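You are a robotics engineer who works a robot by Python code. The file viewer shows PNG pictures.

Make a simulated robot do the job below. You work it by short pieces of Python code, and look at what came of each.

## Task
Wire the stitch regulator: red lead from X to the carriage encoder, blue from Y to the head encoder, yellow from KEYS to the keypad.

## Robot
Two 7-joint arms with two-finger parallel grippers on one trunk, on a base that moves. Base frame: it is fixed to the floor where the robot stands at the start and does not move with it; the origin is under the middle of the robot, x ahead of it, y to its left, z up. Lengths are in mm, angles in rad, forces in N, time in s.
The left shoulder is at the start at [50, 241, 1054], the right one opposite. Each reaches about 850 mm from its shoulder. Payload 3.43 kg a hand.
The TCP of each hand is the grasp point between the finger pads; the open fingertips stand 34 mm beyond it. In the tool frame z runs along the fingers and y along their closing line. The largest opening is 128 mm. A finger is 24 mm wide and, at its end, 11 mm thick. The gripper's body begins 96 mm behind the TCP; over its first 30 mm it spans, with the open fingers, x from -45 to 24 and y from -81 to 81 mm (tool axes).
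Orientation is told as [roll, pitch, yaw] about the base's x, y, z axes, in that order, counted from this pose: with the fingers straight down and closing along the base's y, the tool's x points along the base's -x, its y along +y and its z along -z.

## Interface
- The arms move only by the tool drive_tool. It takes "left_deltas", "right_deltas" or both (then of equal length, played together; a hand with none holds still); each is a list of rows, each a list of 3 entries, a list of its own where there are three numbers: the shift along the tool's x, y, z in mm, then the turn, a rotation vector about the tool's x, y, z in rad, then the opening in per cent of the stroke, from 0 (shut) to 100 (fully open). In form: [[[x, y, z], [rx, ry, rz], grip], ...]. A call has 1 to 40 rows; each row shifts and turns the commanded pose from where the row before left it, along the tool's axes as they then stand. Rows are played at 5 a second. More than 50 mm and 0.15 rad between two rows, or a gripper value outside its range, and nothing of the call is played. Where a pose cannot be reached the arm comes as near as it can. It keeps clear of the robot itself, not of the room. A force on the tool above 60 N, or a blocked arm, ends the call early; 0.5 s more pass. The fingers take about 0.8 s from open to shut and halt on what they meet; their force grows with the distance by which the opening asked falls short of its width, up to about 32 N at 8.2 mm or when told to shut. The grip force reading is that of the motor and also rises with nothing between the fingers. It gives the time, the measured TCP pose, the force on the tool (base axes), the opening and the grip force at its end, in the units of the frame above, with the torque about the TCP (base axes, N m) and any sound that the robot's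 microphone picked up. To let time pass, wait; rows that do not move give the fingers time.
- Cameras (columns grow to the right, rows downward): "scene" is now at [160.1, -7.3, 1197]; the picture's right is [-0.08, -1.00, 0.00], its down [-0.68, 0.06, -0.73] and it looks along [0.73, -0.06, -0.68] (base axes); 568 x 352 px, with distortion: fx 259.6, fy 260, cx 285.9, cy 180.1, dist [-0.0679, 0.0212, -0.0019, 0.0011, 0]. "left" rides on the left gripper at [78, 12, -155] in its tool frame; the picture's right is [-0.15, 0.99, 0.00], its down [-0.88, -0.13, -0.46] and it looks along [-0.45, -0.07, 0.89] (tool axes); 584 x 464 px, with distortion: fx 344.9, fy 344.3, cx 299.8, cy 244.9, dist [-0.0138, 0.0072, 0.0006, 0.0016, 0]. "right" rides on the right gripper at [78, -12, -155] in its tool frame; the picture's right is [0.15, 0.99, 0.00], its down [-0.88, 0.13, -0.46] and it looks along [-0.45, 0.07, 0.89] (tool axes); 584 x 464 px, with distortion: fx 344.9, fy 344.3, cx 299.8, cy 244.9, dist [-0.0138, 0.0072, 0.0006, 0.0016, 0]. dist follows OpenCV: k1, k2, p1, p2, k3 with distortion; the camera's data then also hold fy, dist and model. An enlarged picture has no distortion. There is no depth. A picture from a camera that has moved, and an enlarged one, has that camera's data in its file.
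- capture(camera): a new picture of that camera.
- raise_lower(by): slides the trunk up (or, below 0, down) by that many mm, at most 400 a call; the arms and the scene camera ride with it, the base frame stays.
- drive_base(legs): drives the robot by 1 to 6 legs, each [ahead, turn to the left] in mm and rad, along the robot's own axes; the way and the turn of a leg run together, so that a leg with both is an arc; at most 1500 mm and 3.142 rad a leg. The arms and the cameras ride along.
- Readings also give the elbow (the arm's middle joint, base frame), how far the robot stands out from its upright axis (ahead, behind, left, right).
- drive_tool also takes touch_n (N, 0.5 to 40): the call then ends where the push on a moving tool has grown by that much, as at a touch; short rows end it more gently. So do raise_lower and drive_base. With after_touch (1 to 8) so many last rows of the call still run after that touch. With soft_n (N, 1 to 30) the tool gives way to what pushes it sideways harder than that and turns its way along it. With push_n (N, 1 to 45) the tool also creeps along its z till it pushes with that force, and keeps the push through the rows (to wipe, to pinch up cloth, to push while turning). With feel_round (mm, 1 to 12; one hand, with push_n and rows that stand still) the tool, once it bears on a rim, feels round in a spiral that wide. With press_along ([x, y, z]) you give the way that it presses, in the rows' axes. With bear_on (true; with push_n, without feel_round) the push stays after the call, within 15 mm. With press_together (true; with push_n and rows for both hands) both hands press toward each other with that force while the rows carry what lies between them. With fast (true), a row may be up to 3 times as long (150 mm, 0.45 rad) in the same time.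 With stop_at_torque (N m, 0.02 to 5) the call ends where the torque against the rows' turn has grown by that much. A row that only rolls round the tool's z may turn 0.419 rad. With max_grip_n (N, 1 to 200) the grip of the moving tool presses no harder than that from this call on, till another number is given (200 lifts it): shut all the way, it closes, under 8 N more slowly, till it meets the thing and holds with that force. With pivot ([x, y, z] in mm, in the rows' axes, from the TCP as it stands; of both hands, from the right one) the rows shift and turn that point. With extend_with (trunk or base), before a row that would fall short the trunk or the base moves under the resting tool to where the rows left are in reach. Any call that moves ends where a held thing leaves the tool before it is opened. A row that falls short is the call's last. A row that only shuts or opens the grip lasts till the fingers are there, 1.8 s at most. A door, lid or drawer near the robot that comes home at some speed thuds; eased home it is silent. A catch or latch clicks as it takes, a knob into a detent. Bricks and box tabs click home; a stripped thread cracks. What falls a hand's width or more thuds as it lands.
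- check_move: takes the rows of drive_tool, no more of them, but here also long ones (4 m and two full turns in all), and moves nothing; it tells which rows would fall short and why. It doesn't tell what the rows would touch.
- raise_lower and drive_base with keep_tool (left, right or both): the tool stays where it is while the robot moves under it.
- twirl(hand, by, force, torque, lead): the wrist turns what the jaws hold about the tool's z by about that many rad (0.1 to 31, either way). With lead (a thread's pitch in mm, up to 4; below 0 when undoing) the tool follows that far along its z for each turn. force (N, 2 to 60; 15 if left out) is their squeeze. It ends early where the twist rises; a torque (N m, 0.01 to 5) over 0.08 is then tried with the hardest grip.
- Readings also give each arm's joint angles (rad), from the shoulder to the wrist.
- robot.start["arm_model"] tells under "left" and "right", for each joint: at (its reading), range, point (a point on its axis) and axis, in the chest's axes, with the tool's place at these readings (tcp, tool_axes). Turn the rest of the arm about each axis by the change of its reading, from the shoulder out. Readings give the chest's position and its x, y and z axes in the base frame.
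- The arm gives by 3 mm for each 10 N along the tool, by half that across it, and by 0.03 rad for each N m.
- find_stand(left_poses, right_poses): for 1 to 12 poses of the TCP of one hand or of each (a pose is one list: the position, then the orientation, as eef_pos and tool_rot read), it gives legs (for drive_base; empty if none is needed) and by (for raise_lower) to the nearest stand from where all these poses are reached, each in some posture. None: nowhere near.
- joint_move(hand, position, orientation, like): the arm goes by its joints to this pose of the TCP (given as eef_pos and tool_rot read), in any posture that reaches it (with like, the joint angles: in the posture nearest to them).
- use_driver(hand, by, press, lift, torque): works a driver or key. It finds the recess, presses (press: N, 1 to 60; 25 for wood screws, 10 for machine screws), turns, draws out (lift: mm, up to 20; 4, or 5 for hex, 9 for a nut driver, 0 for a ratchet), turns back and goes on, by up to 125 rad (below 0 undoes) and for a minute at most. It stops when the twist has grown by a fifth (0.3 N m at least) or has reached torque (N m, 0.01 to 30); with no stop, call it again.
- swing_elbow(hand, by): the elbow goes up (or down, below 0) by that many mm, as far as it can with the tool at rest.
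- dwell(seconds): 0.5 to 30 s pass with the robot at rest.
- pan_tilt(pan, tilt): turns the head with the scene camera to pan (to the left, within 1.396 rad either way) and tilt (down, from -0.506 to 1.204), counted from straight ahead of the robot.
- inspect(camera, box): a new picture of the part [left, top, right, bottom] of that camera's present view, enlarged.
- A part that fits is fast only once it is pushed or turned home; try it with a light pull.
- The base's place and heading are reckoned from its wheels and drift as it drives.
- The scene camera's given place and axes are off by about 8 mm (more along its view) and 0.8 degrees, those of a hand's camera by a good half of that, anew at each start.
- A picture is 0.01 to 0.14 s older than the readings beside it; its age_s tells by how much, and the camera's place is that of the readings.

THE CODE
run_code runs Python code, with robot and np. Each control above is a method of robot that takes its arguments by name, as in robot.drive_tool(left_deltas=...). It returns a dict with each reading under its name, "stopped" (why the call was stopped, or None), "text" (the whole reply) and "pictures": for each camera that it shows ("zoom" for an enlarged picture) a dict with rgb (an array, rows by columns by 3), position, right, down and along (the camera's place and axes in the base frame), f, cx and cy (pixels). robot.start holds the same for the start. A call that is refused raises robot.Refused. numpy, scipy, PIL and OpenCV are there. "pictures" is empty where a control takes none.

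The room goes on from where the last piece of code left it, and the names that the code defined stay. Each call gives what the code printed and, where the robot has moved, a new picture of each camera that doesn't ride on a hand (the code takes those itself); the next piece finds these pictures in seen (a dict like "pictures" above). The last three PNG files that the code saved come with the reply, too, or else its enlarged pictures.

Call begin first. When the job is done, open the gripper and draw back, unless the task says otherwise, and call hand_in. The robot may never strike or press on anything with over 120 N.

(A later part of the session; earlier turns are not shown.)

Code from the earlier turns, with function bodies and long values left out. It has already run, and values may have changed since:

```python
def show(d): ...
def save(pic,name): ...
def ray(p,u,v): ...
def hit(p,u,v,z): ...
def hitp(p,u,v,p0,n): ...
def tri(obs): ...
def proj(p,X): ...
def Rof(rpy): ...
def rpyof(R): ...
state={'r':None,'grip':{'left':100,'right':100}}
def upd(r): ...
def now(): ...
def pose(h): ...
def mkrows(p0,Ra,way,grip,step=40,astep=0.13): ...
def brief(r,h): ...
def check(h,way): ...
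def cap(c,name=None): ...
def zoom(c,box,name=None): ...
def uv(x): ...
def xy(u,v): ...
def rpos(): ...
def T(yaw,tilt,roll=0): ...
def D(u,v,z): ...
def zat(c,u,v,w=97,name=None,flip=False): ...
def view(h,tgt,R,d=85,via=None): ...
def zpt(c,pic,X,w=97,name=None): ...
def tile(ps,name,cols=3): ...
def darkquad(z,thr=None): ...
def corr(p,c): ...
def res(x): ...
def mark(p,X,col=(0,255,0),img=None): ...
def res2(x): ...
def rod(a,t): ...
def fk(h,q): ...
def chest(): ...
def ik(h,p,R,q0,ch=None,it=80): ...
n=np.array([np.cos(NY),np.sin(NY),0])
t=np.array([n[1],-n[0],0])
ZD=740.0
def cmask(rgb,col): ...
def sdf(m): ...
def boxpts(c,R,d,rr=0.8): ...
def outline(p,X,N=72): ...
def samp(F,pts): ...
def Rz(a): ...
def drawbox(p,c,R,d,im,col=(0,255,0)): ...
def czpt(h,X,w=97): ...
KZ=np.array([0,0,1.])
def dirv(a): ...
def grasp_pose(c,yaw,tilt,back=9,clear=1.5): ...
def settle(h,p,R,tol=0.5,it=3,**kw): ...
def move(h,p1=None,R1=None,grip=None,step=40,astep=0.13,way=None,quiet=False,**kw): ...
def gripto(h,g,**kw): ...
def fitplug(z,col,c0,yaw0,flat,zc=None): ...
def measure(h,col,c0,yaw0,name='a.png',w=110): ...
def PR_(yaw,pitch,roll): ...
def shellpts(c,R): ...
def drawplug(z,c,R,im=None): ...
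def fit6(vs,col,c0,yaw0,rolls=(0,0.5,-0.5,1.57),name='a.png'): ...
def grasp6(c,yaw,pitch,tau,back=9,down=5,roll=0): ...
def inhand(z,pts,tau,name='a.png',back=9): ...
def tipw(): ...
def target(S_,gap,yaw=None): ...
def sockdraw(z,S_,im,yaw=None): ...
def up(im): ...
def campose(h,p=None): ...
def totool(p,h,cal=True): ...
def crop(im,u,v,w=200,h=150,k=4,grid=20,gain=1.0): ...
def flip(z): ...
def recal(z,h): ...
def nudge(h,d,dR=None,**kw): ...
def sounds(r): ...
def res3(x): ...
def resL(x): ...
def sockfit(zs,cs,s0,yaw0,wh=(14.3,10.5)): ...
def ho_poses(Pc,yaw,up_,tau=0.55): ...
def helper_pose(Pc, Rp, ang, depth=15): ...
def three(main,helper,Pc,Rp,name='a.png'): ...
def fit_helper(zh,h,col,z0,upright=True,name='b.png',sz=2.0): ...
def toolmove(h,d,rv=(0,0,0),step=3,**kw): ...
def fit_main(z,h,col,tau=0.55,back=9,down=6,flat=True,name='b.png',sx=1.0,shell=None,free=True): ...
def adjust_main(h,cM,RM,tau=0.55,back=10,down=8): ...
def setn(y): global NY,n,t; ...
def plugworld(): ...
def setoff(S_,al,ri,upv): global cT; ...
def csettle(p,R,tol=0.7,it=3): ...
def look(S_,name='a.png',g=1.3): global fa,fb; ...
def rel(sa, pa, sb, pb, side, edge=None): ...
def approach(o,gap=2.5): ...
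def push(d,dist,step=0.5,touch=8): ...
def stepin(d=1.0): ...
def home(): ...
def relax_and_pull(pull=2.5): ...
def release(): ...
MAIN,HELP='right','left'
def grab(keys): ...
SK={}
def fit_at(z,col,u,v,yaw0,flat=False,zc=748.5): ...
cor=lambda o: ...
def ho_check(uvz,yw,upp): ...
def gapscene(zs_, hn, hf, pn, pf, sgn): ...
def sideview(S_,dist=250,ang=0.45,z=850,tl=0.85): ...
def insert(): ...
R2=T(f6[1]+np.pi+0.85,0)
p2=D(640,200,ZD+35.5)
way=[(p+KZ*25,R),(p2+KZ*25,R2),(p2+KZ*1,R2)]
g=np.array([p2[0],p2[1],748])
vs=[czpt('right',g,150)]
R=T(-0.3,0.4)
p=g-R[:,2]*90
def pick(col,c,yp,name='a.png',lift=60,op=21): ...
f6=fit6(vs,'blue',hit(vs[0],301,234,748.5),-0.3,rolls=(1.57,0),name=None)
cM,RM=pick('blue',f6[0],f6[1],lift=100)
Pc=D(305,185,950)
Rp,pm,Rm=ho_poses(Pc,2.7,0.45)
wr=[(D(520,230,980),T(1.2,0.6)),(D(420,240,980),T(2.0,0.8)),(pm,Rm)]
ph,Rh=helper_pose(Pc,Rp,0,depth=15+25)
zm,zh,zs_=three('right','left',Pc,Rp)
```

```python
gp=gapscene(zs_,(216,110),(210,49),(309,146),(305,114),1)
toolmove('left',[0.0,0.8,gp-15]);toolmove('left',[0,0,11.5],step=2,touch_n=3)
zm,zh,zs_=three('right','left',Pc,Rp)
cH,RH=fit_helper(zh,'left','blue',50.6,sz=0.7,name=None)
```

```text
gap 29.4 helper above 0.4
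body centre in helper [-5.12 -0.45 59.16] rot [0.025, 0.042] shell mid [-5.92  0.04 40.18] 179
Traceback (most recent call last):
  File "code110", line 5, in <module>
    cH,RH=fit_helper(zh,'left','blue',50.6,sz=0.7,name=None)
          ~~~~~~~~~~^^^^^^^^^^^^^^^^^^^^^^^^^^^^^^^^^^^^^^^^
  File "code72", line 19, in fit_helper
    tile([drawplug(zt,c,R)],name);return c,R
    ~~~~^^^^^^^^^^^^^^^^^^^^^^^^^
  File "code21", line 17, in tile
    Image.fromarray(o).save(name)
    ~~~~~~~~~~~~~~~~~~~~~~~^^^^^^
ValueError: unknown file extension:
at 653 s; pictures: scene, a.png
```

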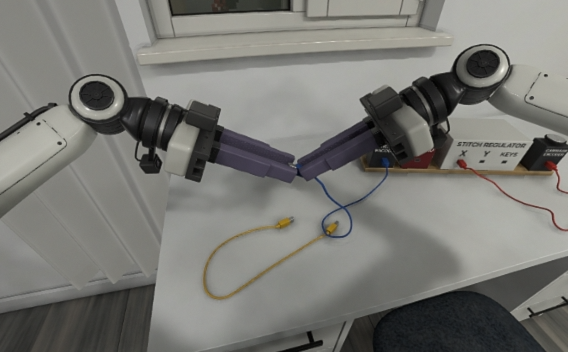

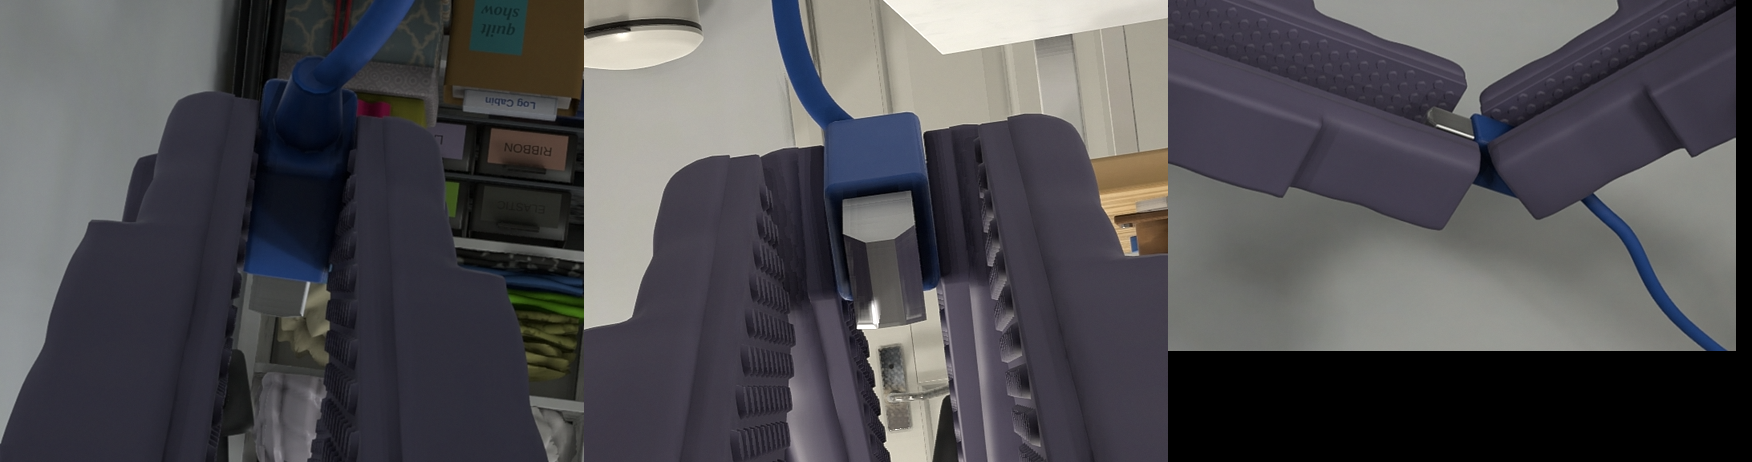

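```python
gp=gapscene(zs_,(311,143),(297,75),(309,146),(305,114),1)
def shellbase(zh,a,b,gp):
    zt=totool(zh,HELP);q=(hitp(zt,*a,[0,0,34+gp],[0,0,1])+hitp(zt,*b,[0,0,34+gp],[0,0,1]))/2-[5.85,0,0];print('shell base',q);return q
q=shellbase(zh,(259,197),(328,191),gp)
def take_and_roll(q,gp,col,sgn):
    global zm,zh,zs_,cM,RM
    d=[np.clip(q[0]*0.6,-2,2),q[1],np.clip(gp-3.5,-1,2)]
    if np.linalg.norm(d)>0.5: toolmove('left',d,step=2)
    r=gripto('left',0);brief(r,'right')
    if not 5.5<r['left_gripper_width']<9.5: return
    gripto('right',26);nudge('right',-Rp[:,0]*2)
    p,R=pose('left');tx=check('left',[(p,R@Rz(sgn*np.pi/2))]);print(tx)
    if 'every row' not in tx: return
    r=toolmove('left',[0,0,0],[0,0,sgn*np.pi/2]);print(r['left_joint angles'],r['left_elbow'])
    zm,zh,zs_=three('right','left',Pc,Rp)
    cM,RM=fit_main(zm,'right',col,back=11.3,down=6)
take_and_roll(q,gp,'blue',1)
```

```text
gap 3.9 helper above 0.8
shell base [-2.24  0.11 37.92]
left pos [689.8, -69.1, 971.3] rot [-0.005, -1.116, -0.442] F [-1.8, -1.9, 0.5] w 6.5 gf 31.6 stop None t 654.1
right pos [755.0, -102.1, 969.5] rot [0.0, -0.998, 2.698] F [1.0, 1.9, 0.0] w 11.1 gf 31.8 stop None t 654.1
right pos [754.8, -102.6, 969.6] rot [0.0, -0.998, 2.698] F [-0.8, 1.2, 0.6] w 33.0 gf 0.0 stop None t 655.1
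every row is in reach
[1.155, 0.36, -0.918, 1.518, 1.89, -1.182, -2.356] [248.3, -91.6, 956.7]
back 11.4 left -0.2 down 6.4 yaw -0.003 pitch -0.028 roll 0.019 112
at 663 s; pictures: scene, a.png, b.png
```

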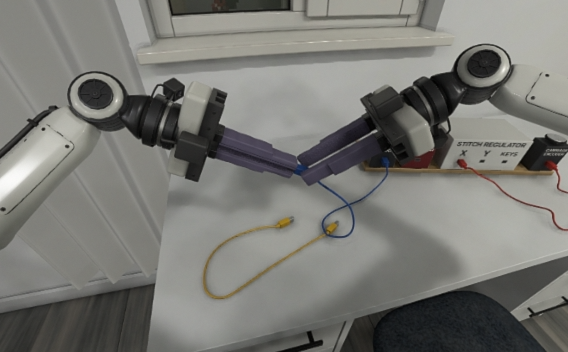

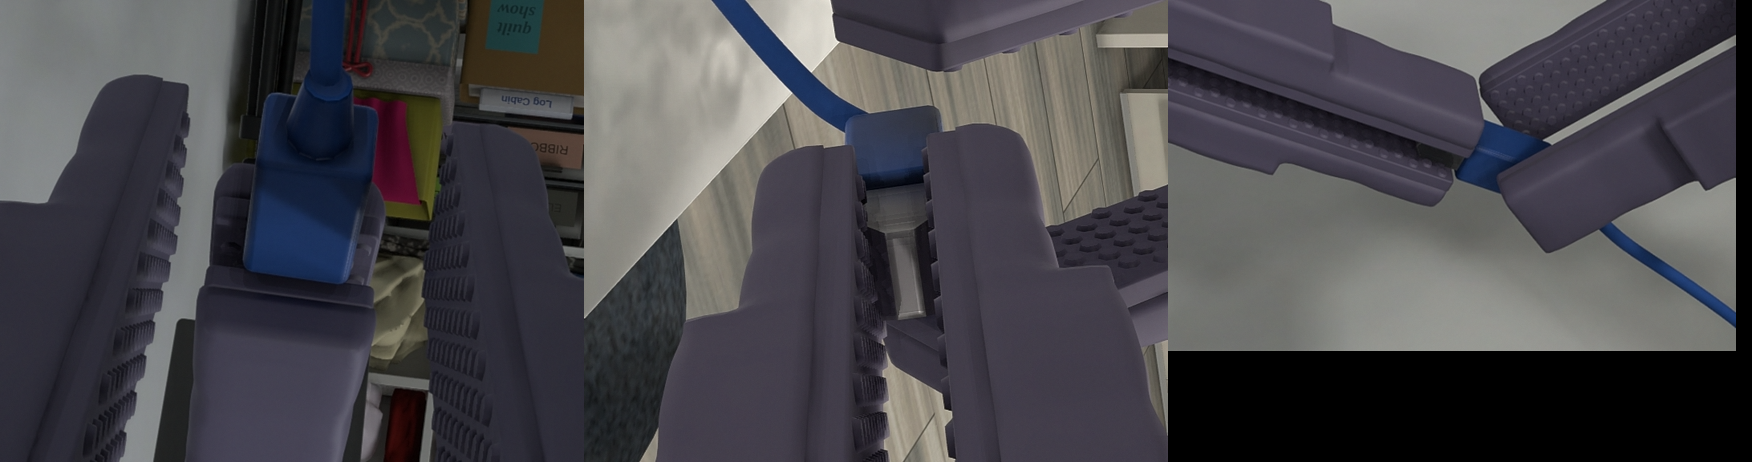

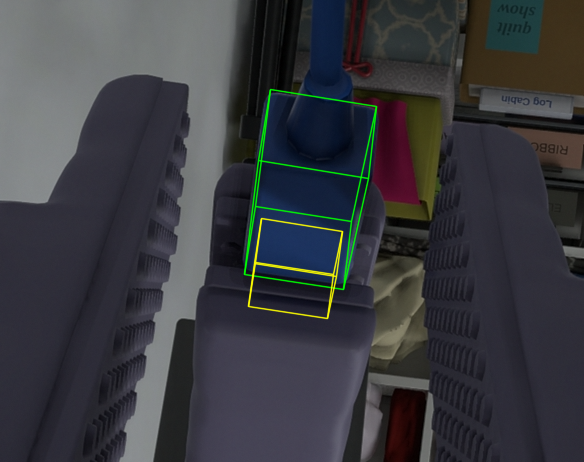

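```python
def regrip(col):
    global zm,zh,zs_,cM,RM
    adjust_main('right',cM,RM,back=10.5,down=7.5)
    zm=czpt('right',Pc+Rp[:,0]*12,130);cM,RM=fit_main(zm,'right',col,back=10.5,down=7.5,name=None)
    r=gripto('right',0);brief(r,'left')
    if 12<r['right_gripper_width']<15:
        gripto('left',18)
        toolmove('left',[0,0,-50],step=8)
        zm,zh,zs_=three('right','left',Pc,Rp,name='c.png');return True
if regrip('blue'):
    cT,RT=fit_main(zm,'right','blue',back=10.5,down=7.5,free=False,name=None)
    CUR=SK['Y']
    toolmove('left',[0,0,-30],[0,0,-np.pi/2],step=10)
    p,R=target(CUR,16)
    way=[(D(450,220,990),T(1.9,0.7)),(D(650,210,970),T(1.2,0.6)),(p+KZ*75-n*25,R)]
    print(check('right',way+[(p,R)]));move('right',way=way,step=14,astep=0.06)
    robot.pan_tilt(pan=-0.5,tilt=0.8);zoom('scene',[200,70,500,260],'b.png')
```

```text
move [ 0.76 -0.67  1.46] [-0.014, -0.028, 0.012]
back 10.2 left -0.0 down 8.3 yaw -0.002 pitch 0.002 roll -0.016 112
right pos [756.1, -101.4, 967.3] rot [0.028, -1.027, 2.683] F [-0.2, -0.5, 0.1] w 13.9 gf 32.1 stop None t 664.4
left pos [690.5, -69.9, 971.9] rot [1.118, 0.0, -2.013] F [-0.1, 0.9, -0.8] w 6.5 gf 31.6 stop None t 664.4
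left pos [690.5, -69.9, 971.9] rot [1.118, 0.0, -2.013] F [-0.2, -0.8, 0.5] w 22.8 gf 0.0 stop None t 665.4
back 10.9 left -0.1 down 7.6 yaw 0.000 pitch 0.025 roll -0.006 82
every row is in reach
right pos [1259.5, -214.3, 892.2] rot [0.005, -0.574, 0.999] F [-0.7, -0.6, -0.8] w 13.8 gf 32.1 stop None t 685.2
at 686 s; pictures: scene, c.png, b.png
```

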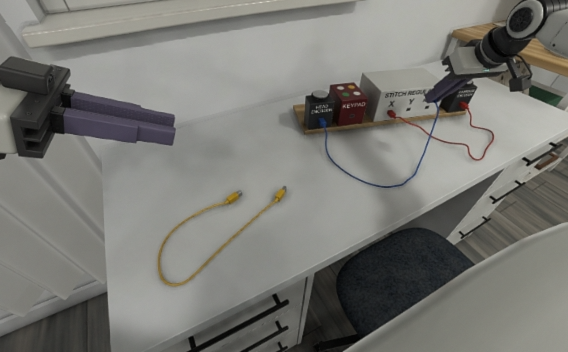

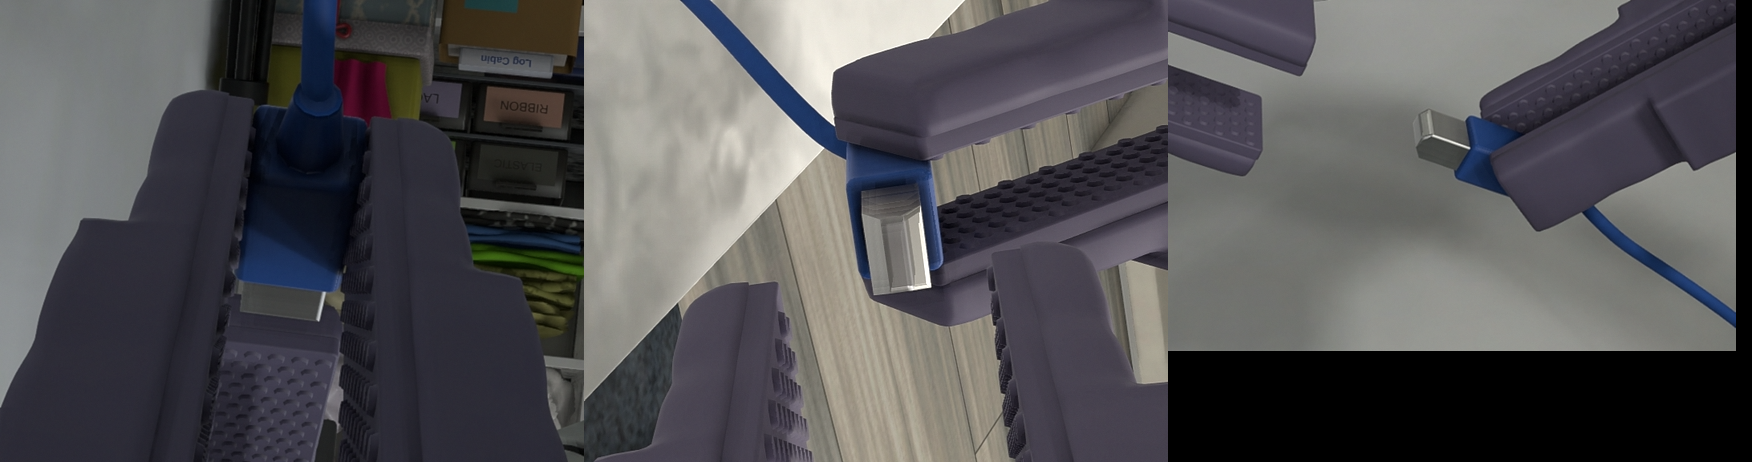

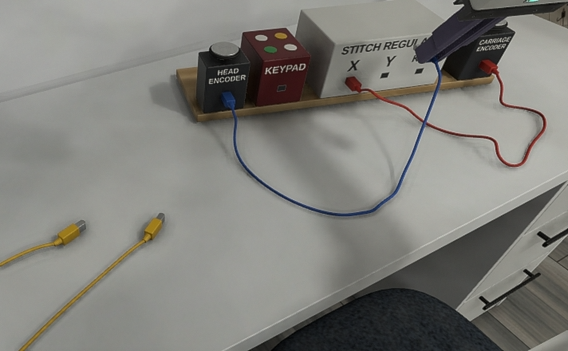

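```python
p,R=target(CUR,14)
move('right',way=[(p+KZ*25,R),(p,R)],step=7);csettle(p,R)
ps,Rs=D(445,250,872),T(-0.2,0.85);print(check('left',[(ps,Rs)])[:200]);move('left',ps,Rs,grip=100,step=20)
look(CUR)
```

```text
right pos [1277.4, -190.9, 814.6] rot [0.005, -0.573, 1.009] F [0.2, -0.3, -0.3] w 13.8 gf 32.4 stop None t 689.3
every row is in reach
left pos [878.6, -64.4, 873.9] rot [-0.007, -0.849, -0.2] F [-0.2, 1.1, -0.1] w 128.2 gf 0.1 stop None t 695.3
tip-sock along,right,up [-15.1   -0.1    0.63] axis [-0.001, 0.0, -0.002] F [ 0.5 -0.2 -0.3]
at 696 s; pictures: scene, a.png
```

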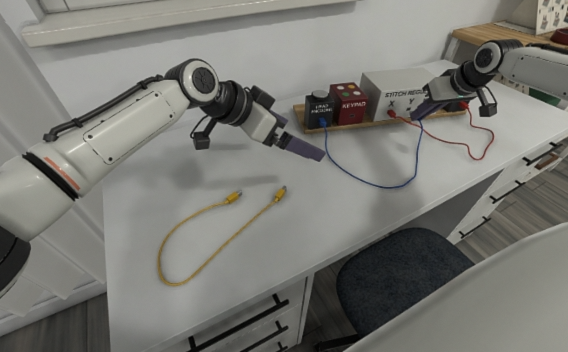

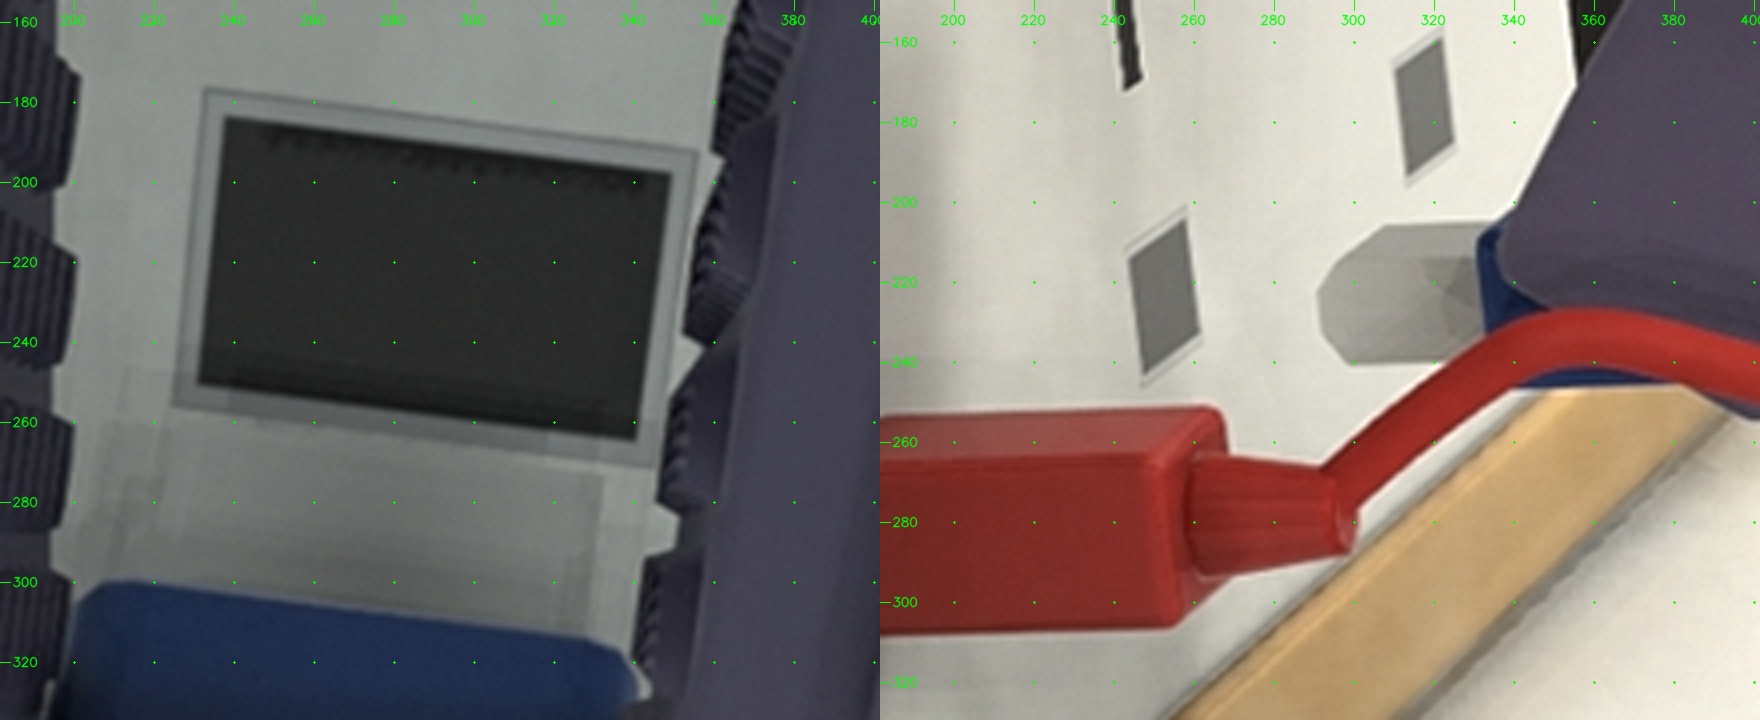

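```python
o=rel((232,176),(227.5,260),(242,211.5),(296.5,214.5),-1,edge=((341,246.3),(382,245.5)))
setoff(CUR,*o);nudge(MAIN,n*(-3-o[0])-t*o[1]*0.8-KZ*o[2]*0.7);look(CUR)
```

```text
offset along,right,up [-14.36   0.12  -0.46] err 0.41 0.25
nose-up 0.015
tip-sock along,right,up [-1.32  0.59  0.17] axis [0.0, -0.0, -0.001] F [-0.4  0.  -0.2]
at 697 s; pictures: scene, a.png
```

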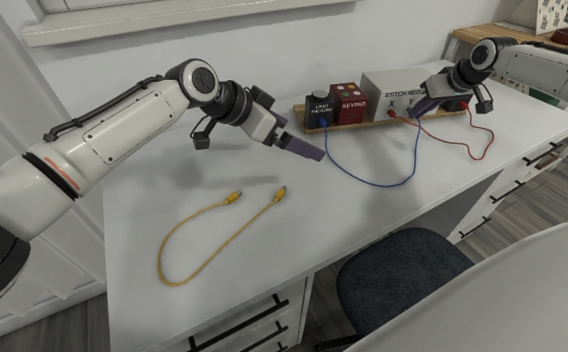

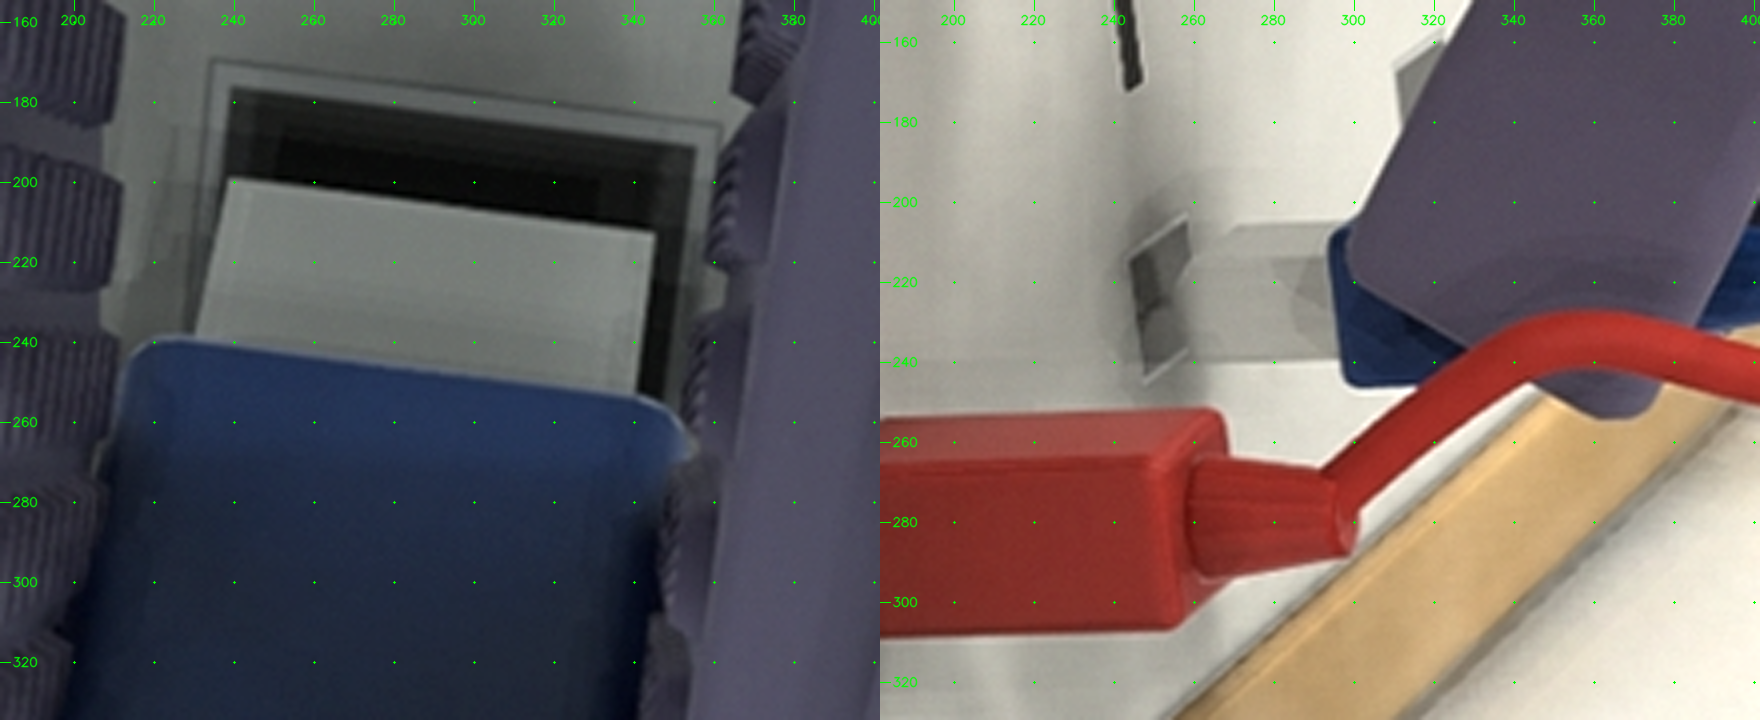

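```python
o=rel((234,169),(238.5,198.5),(242,211.5),(259.5,214),-1)
setoff(CUR,*o);nudge(MAIN,-t*o[1]-KZ*(o[2]-0.3))
insert()
```

```text
offset along,right,up [-2.89 -0.2   0.26] err 0.08 0.14
tip [ 3.8 -0.3 -0.2] F [-2.1  0.1  2.1] []
tip [10.5 -0.7  0.7] F [-9.3 -1.2  4.5] []
tip [10.6 -0.7  0.7] F [-8.3 -0.9  3.9] []
tip [11.1 -0.9 -0.1] F [-8.4 -0.6  2.7] ['heard: snap']
tip [11.8 -0.1 -0.5] F [-7.7  0.1  2.7] []
tip [13.2 -0.8  0.8] F [-9.6 -0.8  2.9] []
tip [13.1  0.2  0.4] F [-12.1  -1.1   3.1] []
tip [12.  -0.2 -0.2] F [-13.8  -1.5   2.6] []
pull: tip [11.5 -0.1 -0. ] F [ 4.2  1.4 -0.4]
tip-sock along,right,up [11.43 -0.08 -0.02] axis [0.001, -0.001, 0.004] F [ 4.   0.9 -0.4]
at 721 s; pictures: scene, a.png
```

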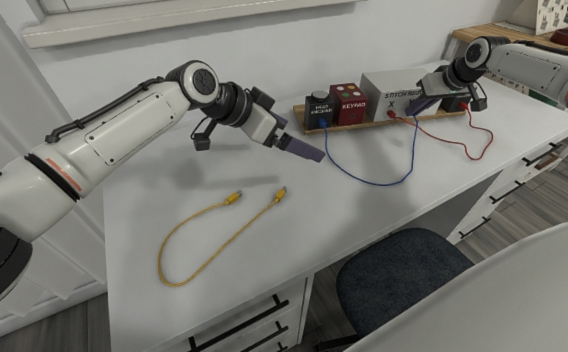

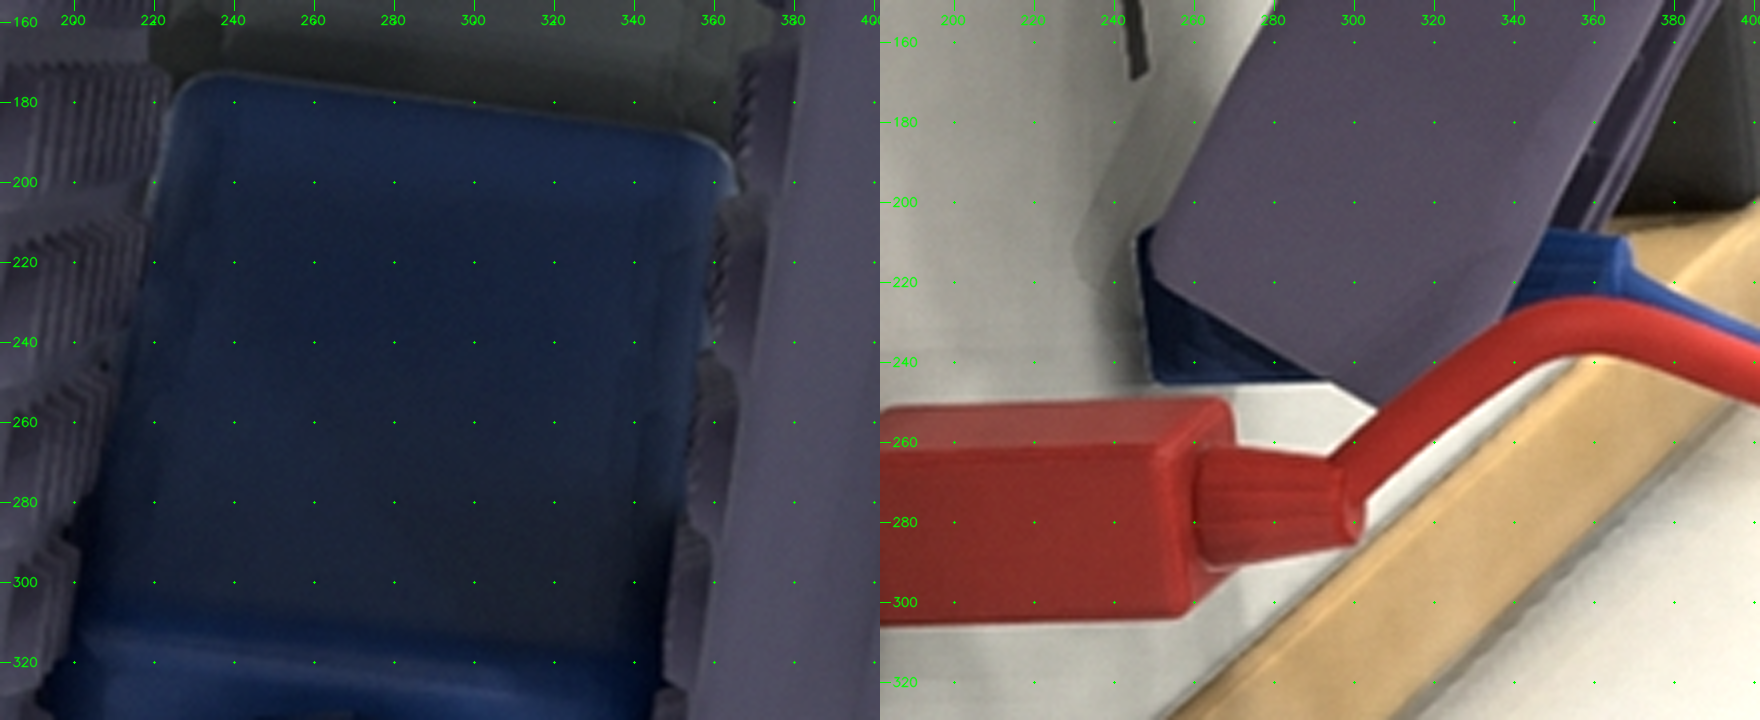

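```python
nudge(MAIN,n*0.5)
release()
zl=flip(czpt('left',CUR-n*20-t*30,110))
move('left',way=[(D(250,230,950),T(-0.3,0.95)),(D(60,200,1040),Rh)],grip=18)
S8=cap('scene');g=hit(S8,233,198,748);print(uv(g),uv(hit(S8,280,194,748)))
vs=[]
move('right',way=[(D(650,200,950),T(1.1,0.5)),(D(420,230,900),T(1.1,0.3))],grip=45,quiet=True)
for yw,tl in((1.1,0.2),(0.1,0.35)):
    R=T(yw,tl);p=g-R[:,2]*90;print(check('right',[(p,R)])[:200]);move('right',p,R,quiet=True);now();vs.append(czpt('right',g,130))
tile([zl]+vs,'a.png');print(state['r']['right_joint angles'])
```

```text
right pos [1290.3, -168.7, 817.1] rot [0.006, -0.576, 1.01] F [0.0, -0.2, 0.1] w 28.7 gf 0.0 stop None t 723.4
[]
right pos [1258.7, -218.9, 897.7] rot [0.007, -0.578, 1.008] F [0.5, 0.4, 0.0] w 28.7 gf 0.1 stop None t 726.1
[]
left pos [497.6, -11.9, 1039.2] rot [0.008, -1.125, -0.445] F [-0.5, 0.0, 0.0] w 22.7 gf 0.1 stop None t 729.0
[299.39 263.05] [399.28 221.22]
every row is in reach
every row is in reach
[1.534, 0.195, -1.536, 1.335, 1.272, -1.822, 2.288]
at 736 s; pictures: scene, a.png
```

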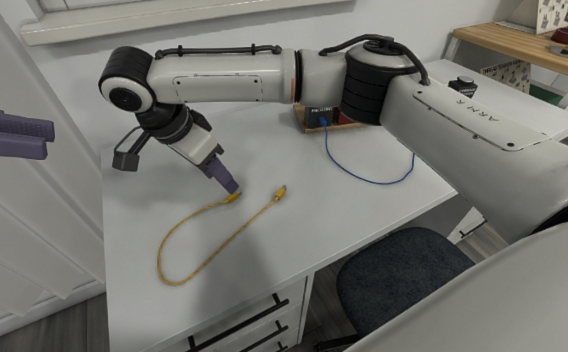

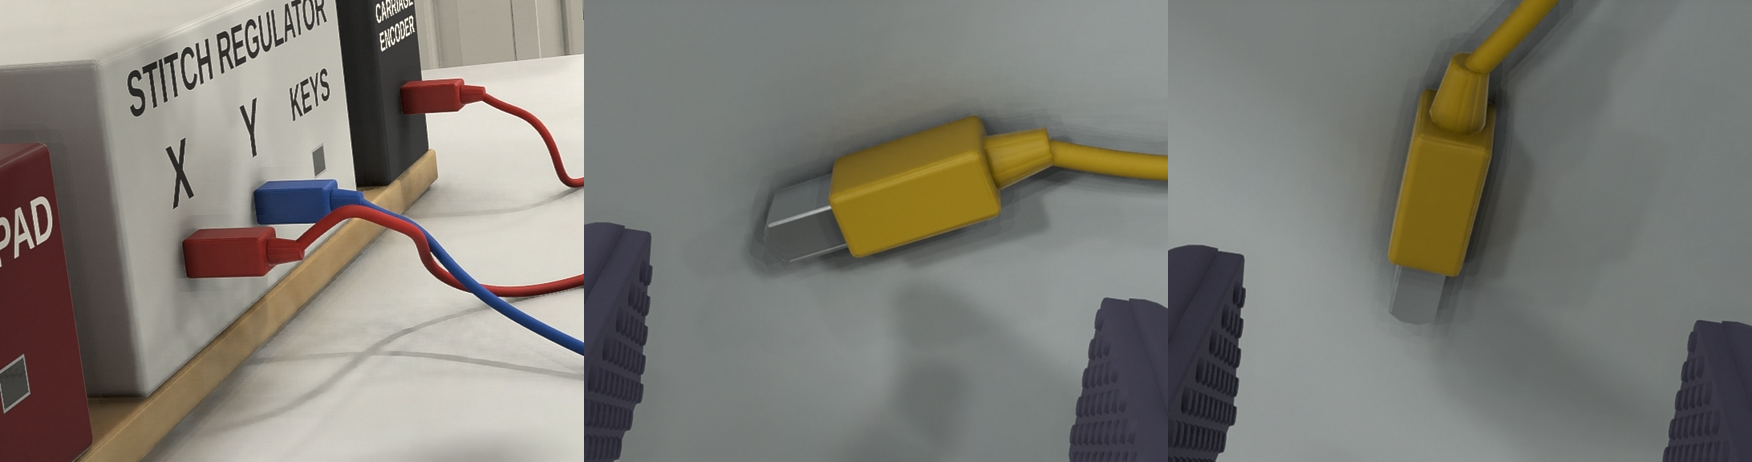

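```python
wl=[(D(-30,120,1060),T(0.3,0.7))];print(check('left',wl));move('left',way=wl)
f6=fit6(vs,'yellow',hit(vs[0],915-584,187,748.5),0.05,rolls=(1.57,0),name='b.png')
res_=pick('yellow',f6[0],f6[1],lift=80)
```

```text
every row is in reach
left pos [387.0, -61.0, 1058.9] rot [0.003, -0.703, 0.304] F [-0.9, 0.8, 0.4] w 22.7 gf 0.2 stop None t 737.9
costs [(131, np.float64(1.57)), (399, np.float64(0.07))]
c [733.7  -19.33 750.97] uv [291.61 253.64] yaw 0.023 pitch 0.016 roll 1.574
right pos [718.8, -20.3, 777.1] rot [0.005, -0.559, 0.015] F [-0.4, 0.8, -0.3] w 11.5 gf 32.0 stop None t 743.1
right pos [719.8, -21.1, 857.1] rot [0.002, -0.557, 0.014] F [-0.7, -0.6, 0.5] w 11.5 gf 32.0 stop None t 745.0
back 9.4 left -0.1 down 4.8 yaw 0.015 pitch -0.014 roll -0.008 150
at 745 s; pictures: scene, b.png, a.png
```

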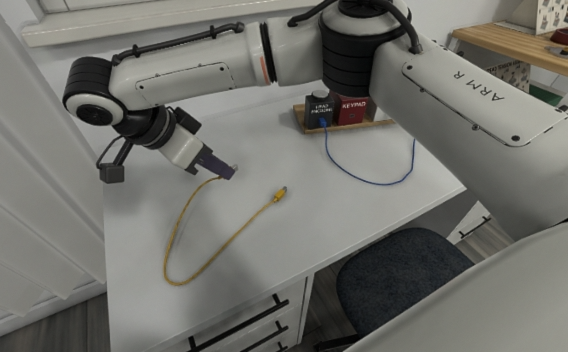

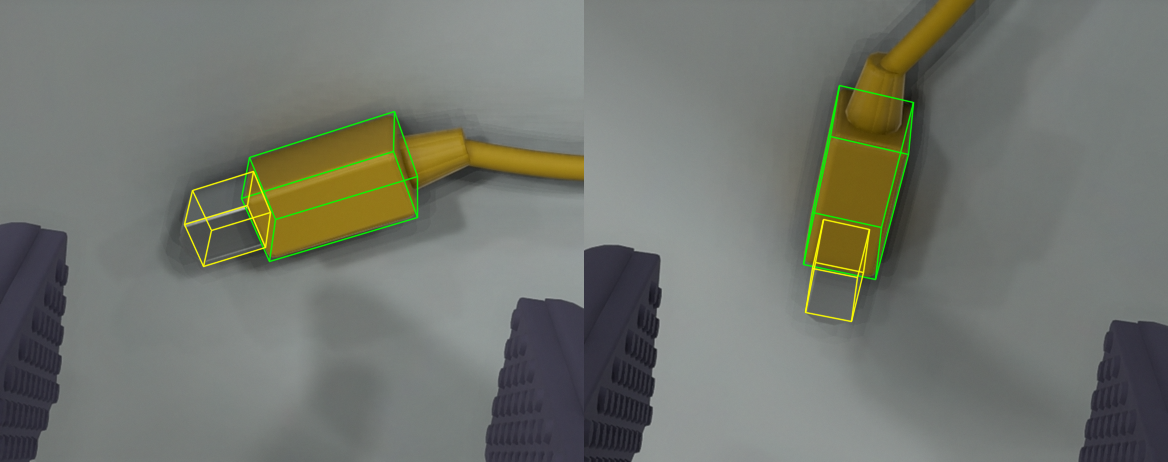

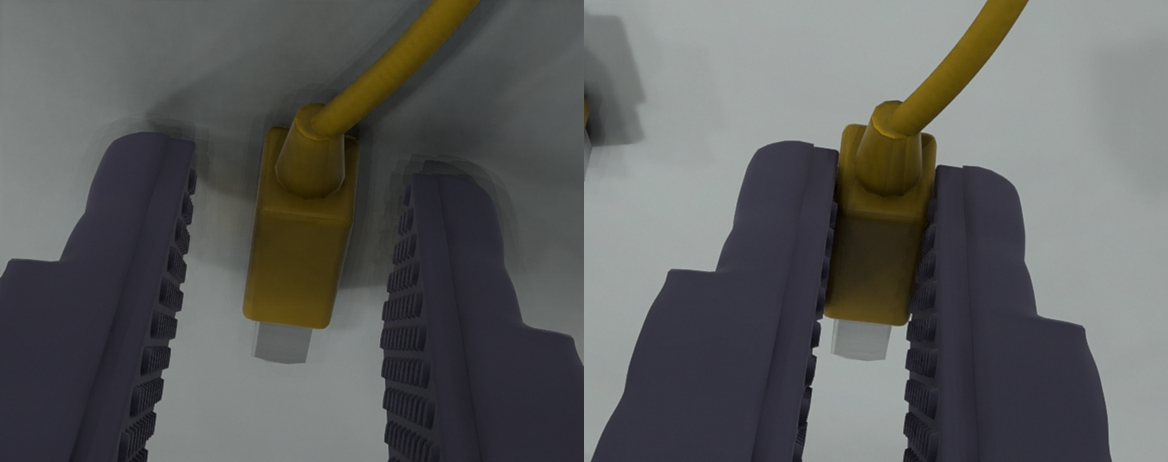

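```python
Pc=D(305,185,950);Rp,pm,Rm=ho_poses(Pc,2.7,0.45)
wr=[(D(400,300,890),T(0.6,0.55)),(D(460,310,920),T(1.3,0.6)),(D(410,270,950),T(2.0,0.8)),(pm,Rm)];print(check('right',wr))
move('right',way=wr,step=15,astep=0.07);settle('right',pm,Rm,it=2,tol=1)
ph,Rh=helper_pose(Pc,Rp,0,depth=15+25);pw_,_=helper_pose(Pc,Rp,0,depth=15+110)
wl=[(pw_,Rh),(ph,Rh)];print(check('left',wl))
move('left',way=wl,step=15,grip=18);settle('left',ph,Rh,it=2,tol=1)
robot.pan_tilt(pan=-0.25,tilt=0.7)
zm,zh,zs_=three('right','left',Pc,Rp)
```

```text
every row is in reach
right pos [755.5, -100.2, 971.5] rot [-0.004, -1.007, 2.704] F [0.6, 0.3, -0.4] w 11.5 gf 31.9 stop None t 754.7
every row is in reach
left pos [669.8, -62.3, 982.2] rot [0.002, -1.119, -0.451] F [0.7, -0.6, -0.5] w 22.7 gf 0.0 stop None t 761.7
at 765 s; pictures: scene, a.png
```

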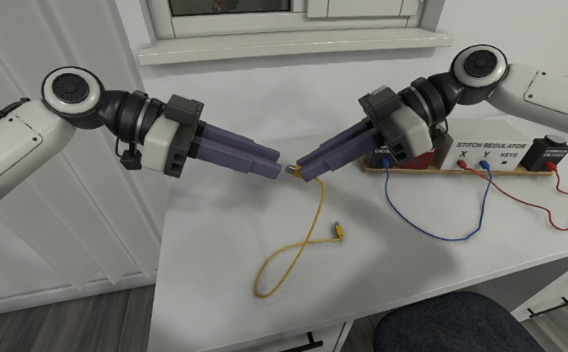

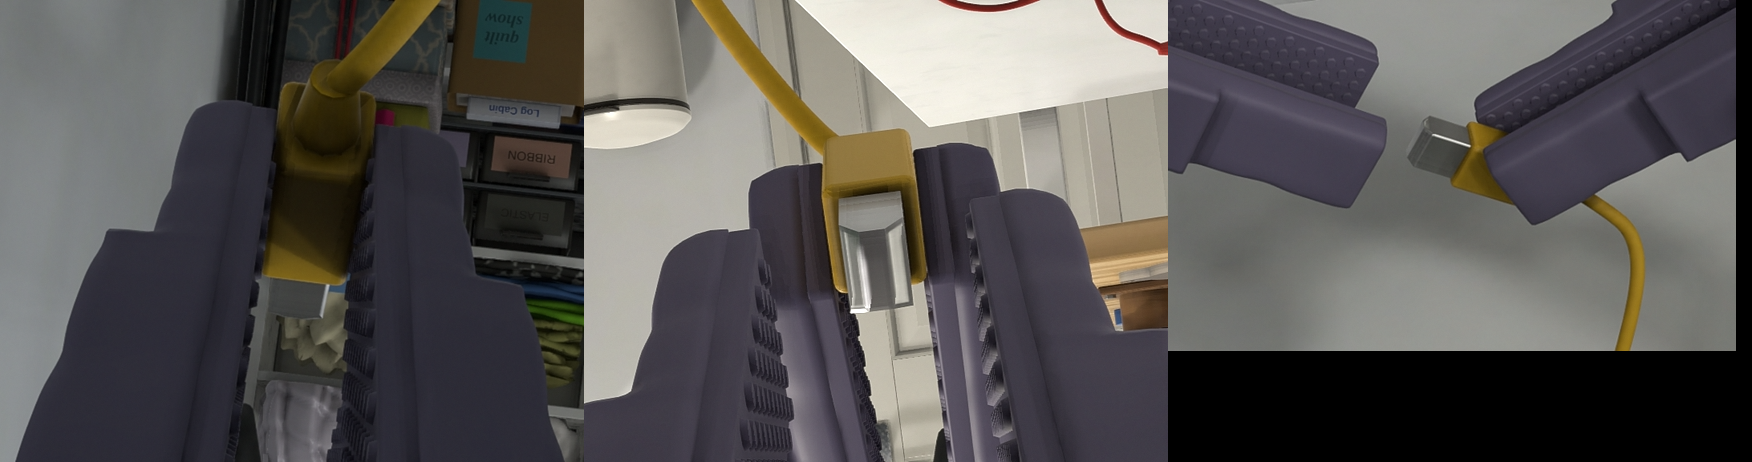

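```python
gp=gapscene(zs_,(217,116),(209,53),(305,155),(301,123),1)
q=shellbase(zh,(253,198),(317,191),gp)
toolmove('left',[q[0]*0.7,q[1],gp-15]);toolmove('left',[0,0,11.5],step=2,touch_n=3)
zm,zh,zs_=three('right','left',Pc,Rp)
```

```text
gap 29.1 helper above 2.0
shell base [-1.36  0.14 63.1 ]
at 769 s; pictures: scene, a.png
```

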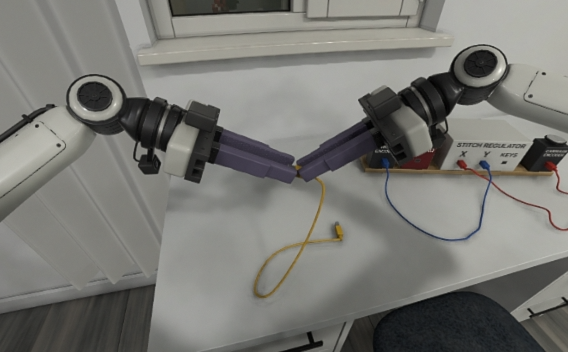

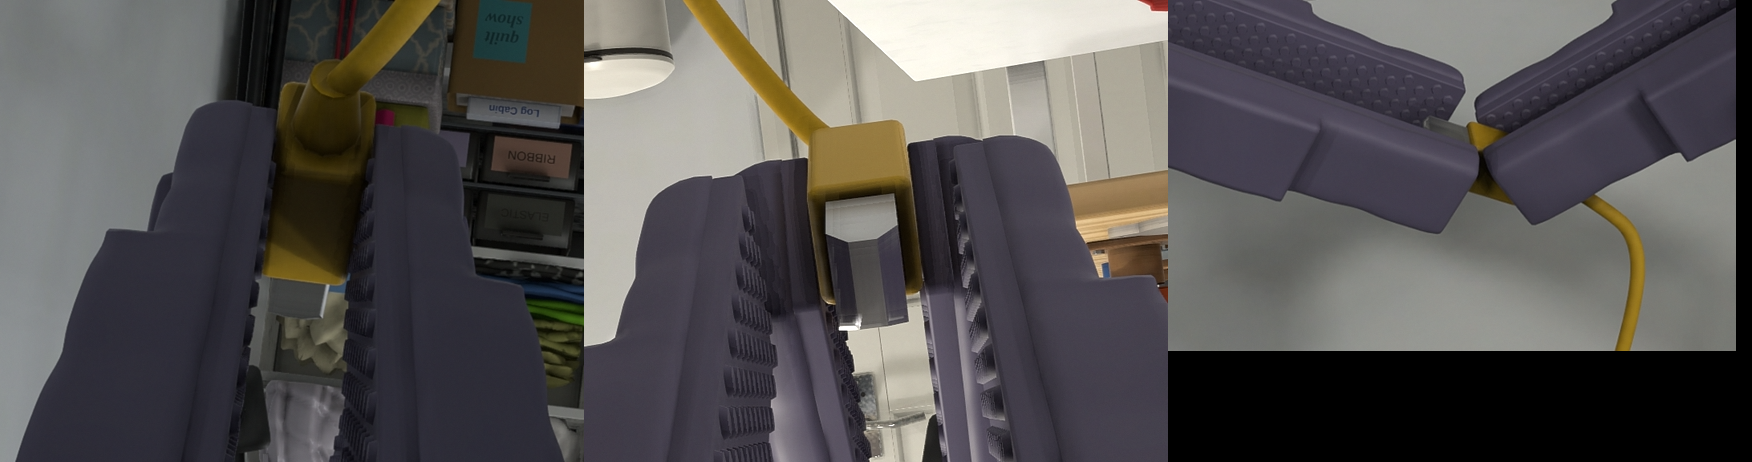

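```python
gp=gapscene(zs_,(309,148),(296,78),(305,155),(301,123),1)
q=shellbase(zh,(241,201),(310,194),gp)
take_and_roll(q,gp,'yellow',1)
```

```text
gap 4.1 helper above 2.5
shell base [-0.16  0.76 38.05]
left pos [687.6, -69.6, 972.1] rot [-0.001, -1.118, -0.448] F [-1.0, 0.4, -0.5] w 7.0 gf 32.1 stop None t 770.1
right pos [753.0, -100.2, 970.7] rot [0.002, -0.999, 2.706] F [-0.1, 0.2, 0.1] w 11.5 gf 31.9 stop None t 770.1
right pos [753.0, -100.3, 970.7] rot [0.002, -0.999, 2.706] F [-0.6, -0.4, -0.1] w 33.3 gf 0.1 stop None t 771.1
every row is in reach
[1.133, 0.358, -0.895, 1.525, 1.876, -1.192, -2.353] [245.4, -98.6, 952.2]
back 10.9 left 0.3 down 4.6 yaw -0.039 pitch -0.069 roll -0.006 109
at 779 s; pictures: scene, a.png, b.png
```

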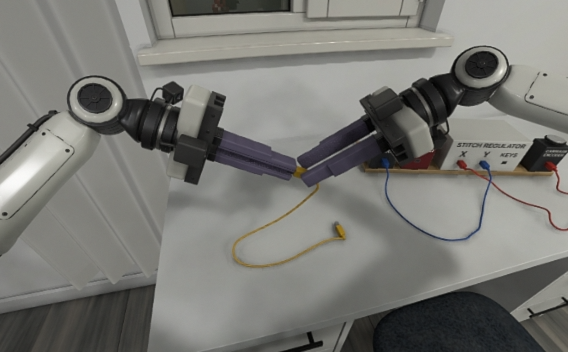

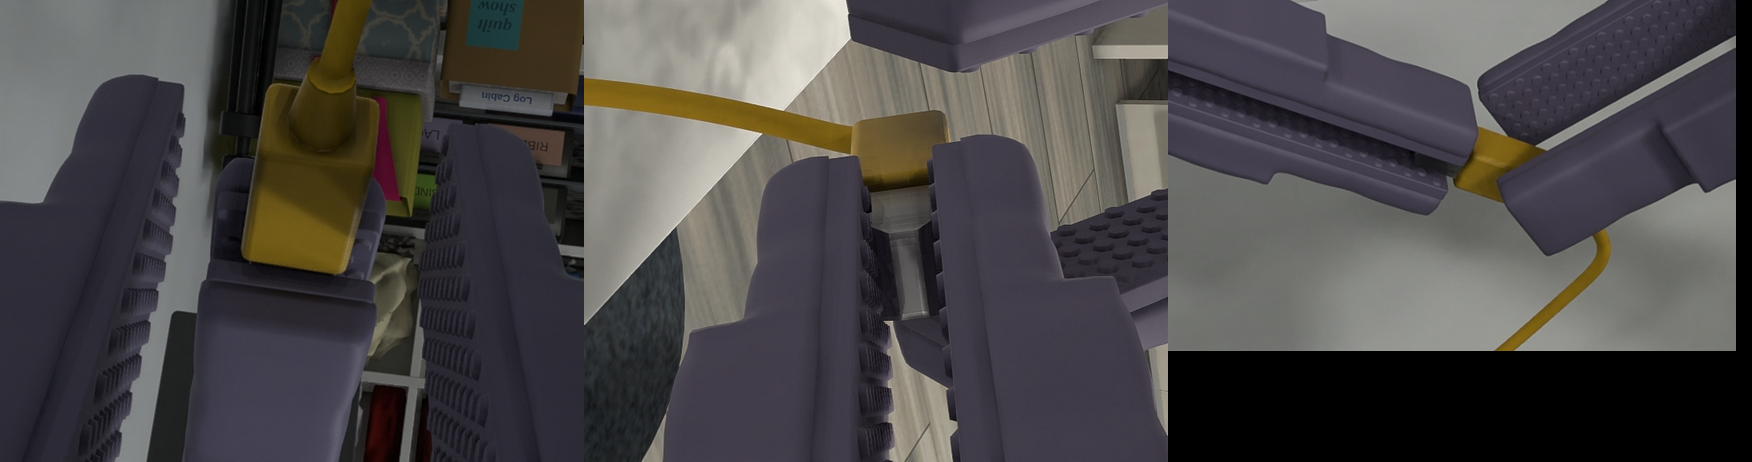

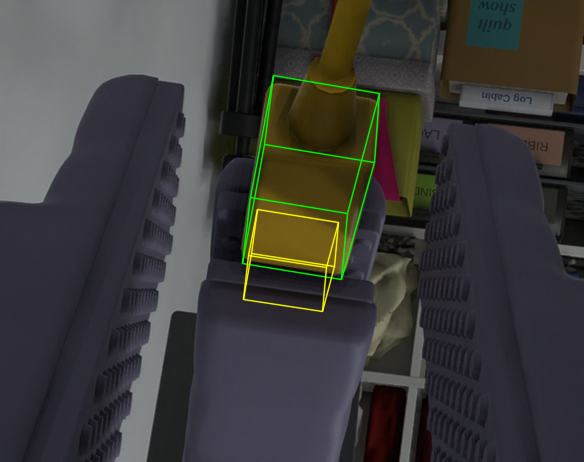

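```python
RM=RM@PR_(0,0.03,0)
if regrip('yellow'):
    cT,RT=fit_main(zm,'right','yellow',back=10.5,down=7.5,free=False,name=None)
    CUR=SK['keypad']
    toolmove('left',[0,0,-30],[0,0,-np.pi/2],step=10)
    p,R=target(CUR,14)
    way=[(D(450,240,960),T(1.8,0.7)),(p+KZ*70-n*40,R),(p+KZ*15-n*10,R),(p,R)]
    print(check('right',way));move('right',way=way,step=12,astep=0.06);csettle(p,R)
    ps,Rs=D(420,275,868),T(-0.15,0.85);print(check('left',[(ps,Rs)])[:200]);move('left',ps,Rs,grip=100,step=20)
    robot.pan_tilt(pan=-0.5,tilt=0.8)
    look(CUR)
```

```text
move [2.43 1.17 2.71] [0.026, -0.039, 0.03]
back 10.4 left 0.2 down 7.9 yaw 0.017 pitch 0.028 roll 0.018 135
right pos [754.2, -102.6, 966.6] rot [0.031, -1.031, 2.642] F [-0.5, -0.9, 0.2] w 13.8 gf 32.3 stop None t 781.1
left pos [688.0, -70.7, 972.0] rot [1.122, -0.006, -2.008] F [0.9, 0.9, 0.4] w 7.0 gf 31.9 stop None t 781.1
left pos [688.1, -70.8, 972.1] rot [1.122, -0.006, -2.008] F [0.2, -0.3, 0.2] w 22.8 gf 0.0 stop None t 782.1
back 10.5 left -0.0 down 7.4 yaw 0.004 pitch 0.011 roll -0.000 128
every row is in reach
right pos [1119.7, -91.3, 813.9] rot [0.007, -0.561, 1.009] F [0.2, -0.7, -0.2] w 13.8 gf 31.8 stop None t 800.9
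every row is in reach
left pos [863.6, -33.6, 870.0] rot [0.001, -0.853, -0.146] F [0.5, -0.3, -0.3] w 127.9 gf 0.0 stop None t 807.4
tip-sock along,right,up [-11.76  -0.24   0.27] axis [-0.001, 0.001, -0.0] F [0.  0.  0.1]
at 809 s; pictures: scene, c.png, a.png
```

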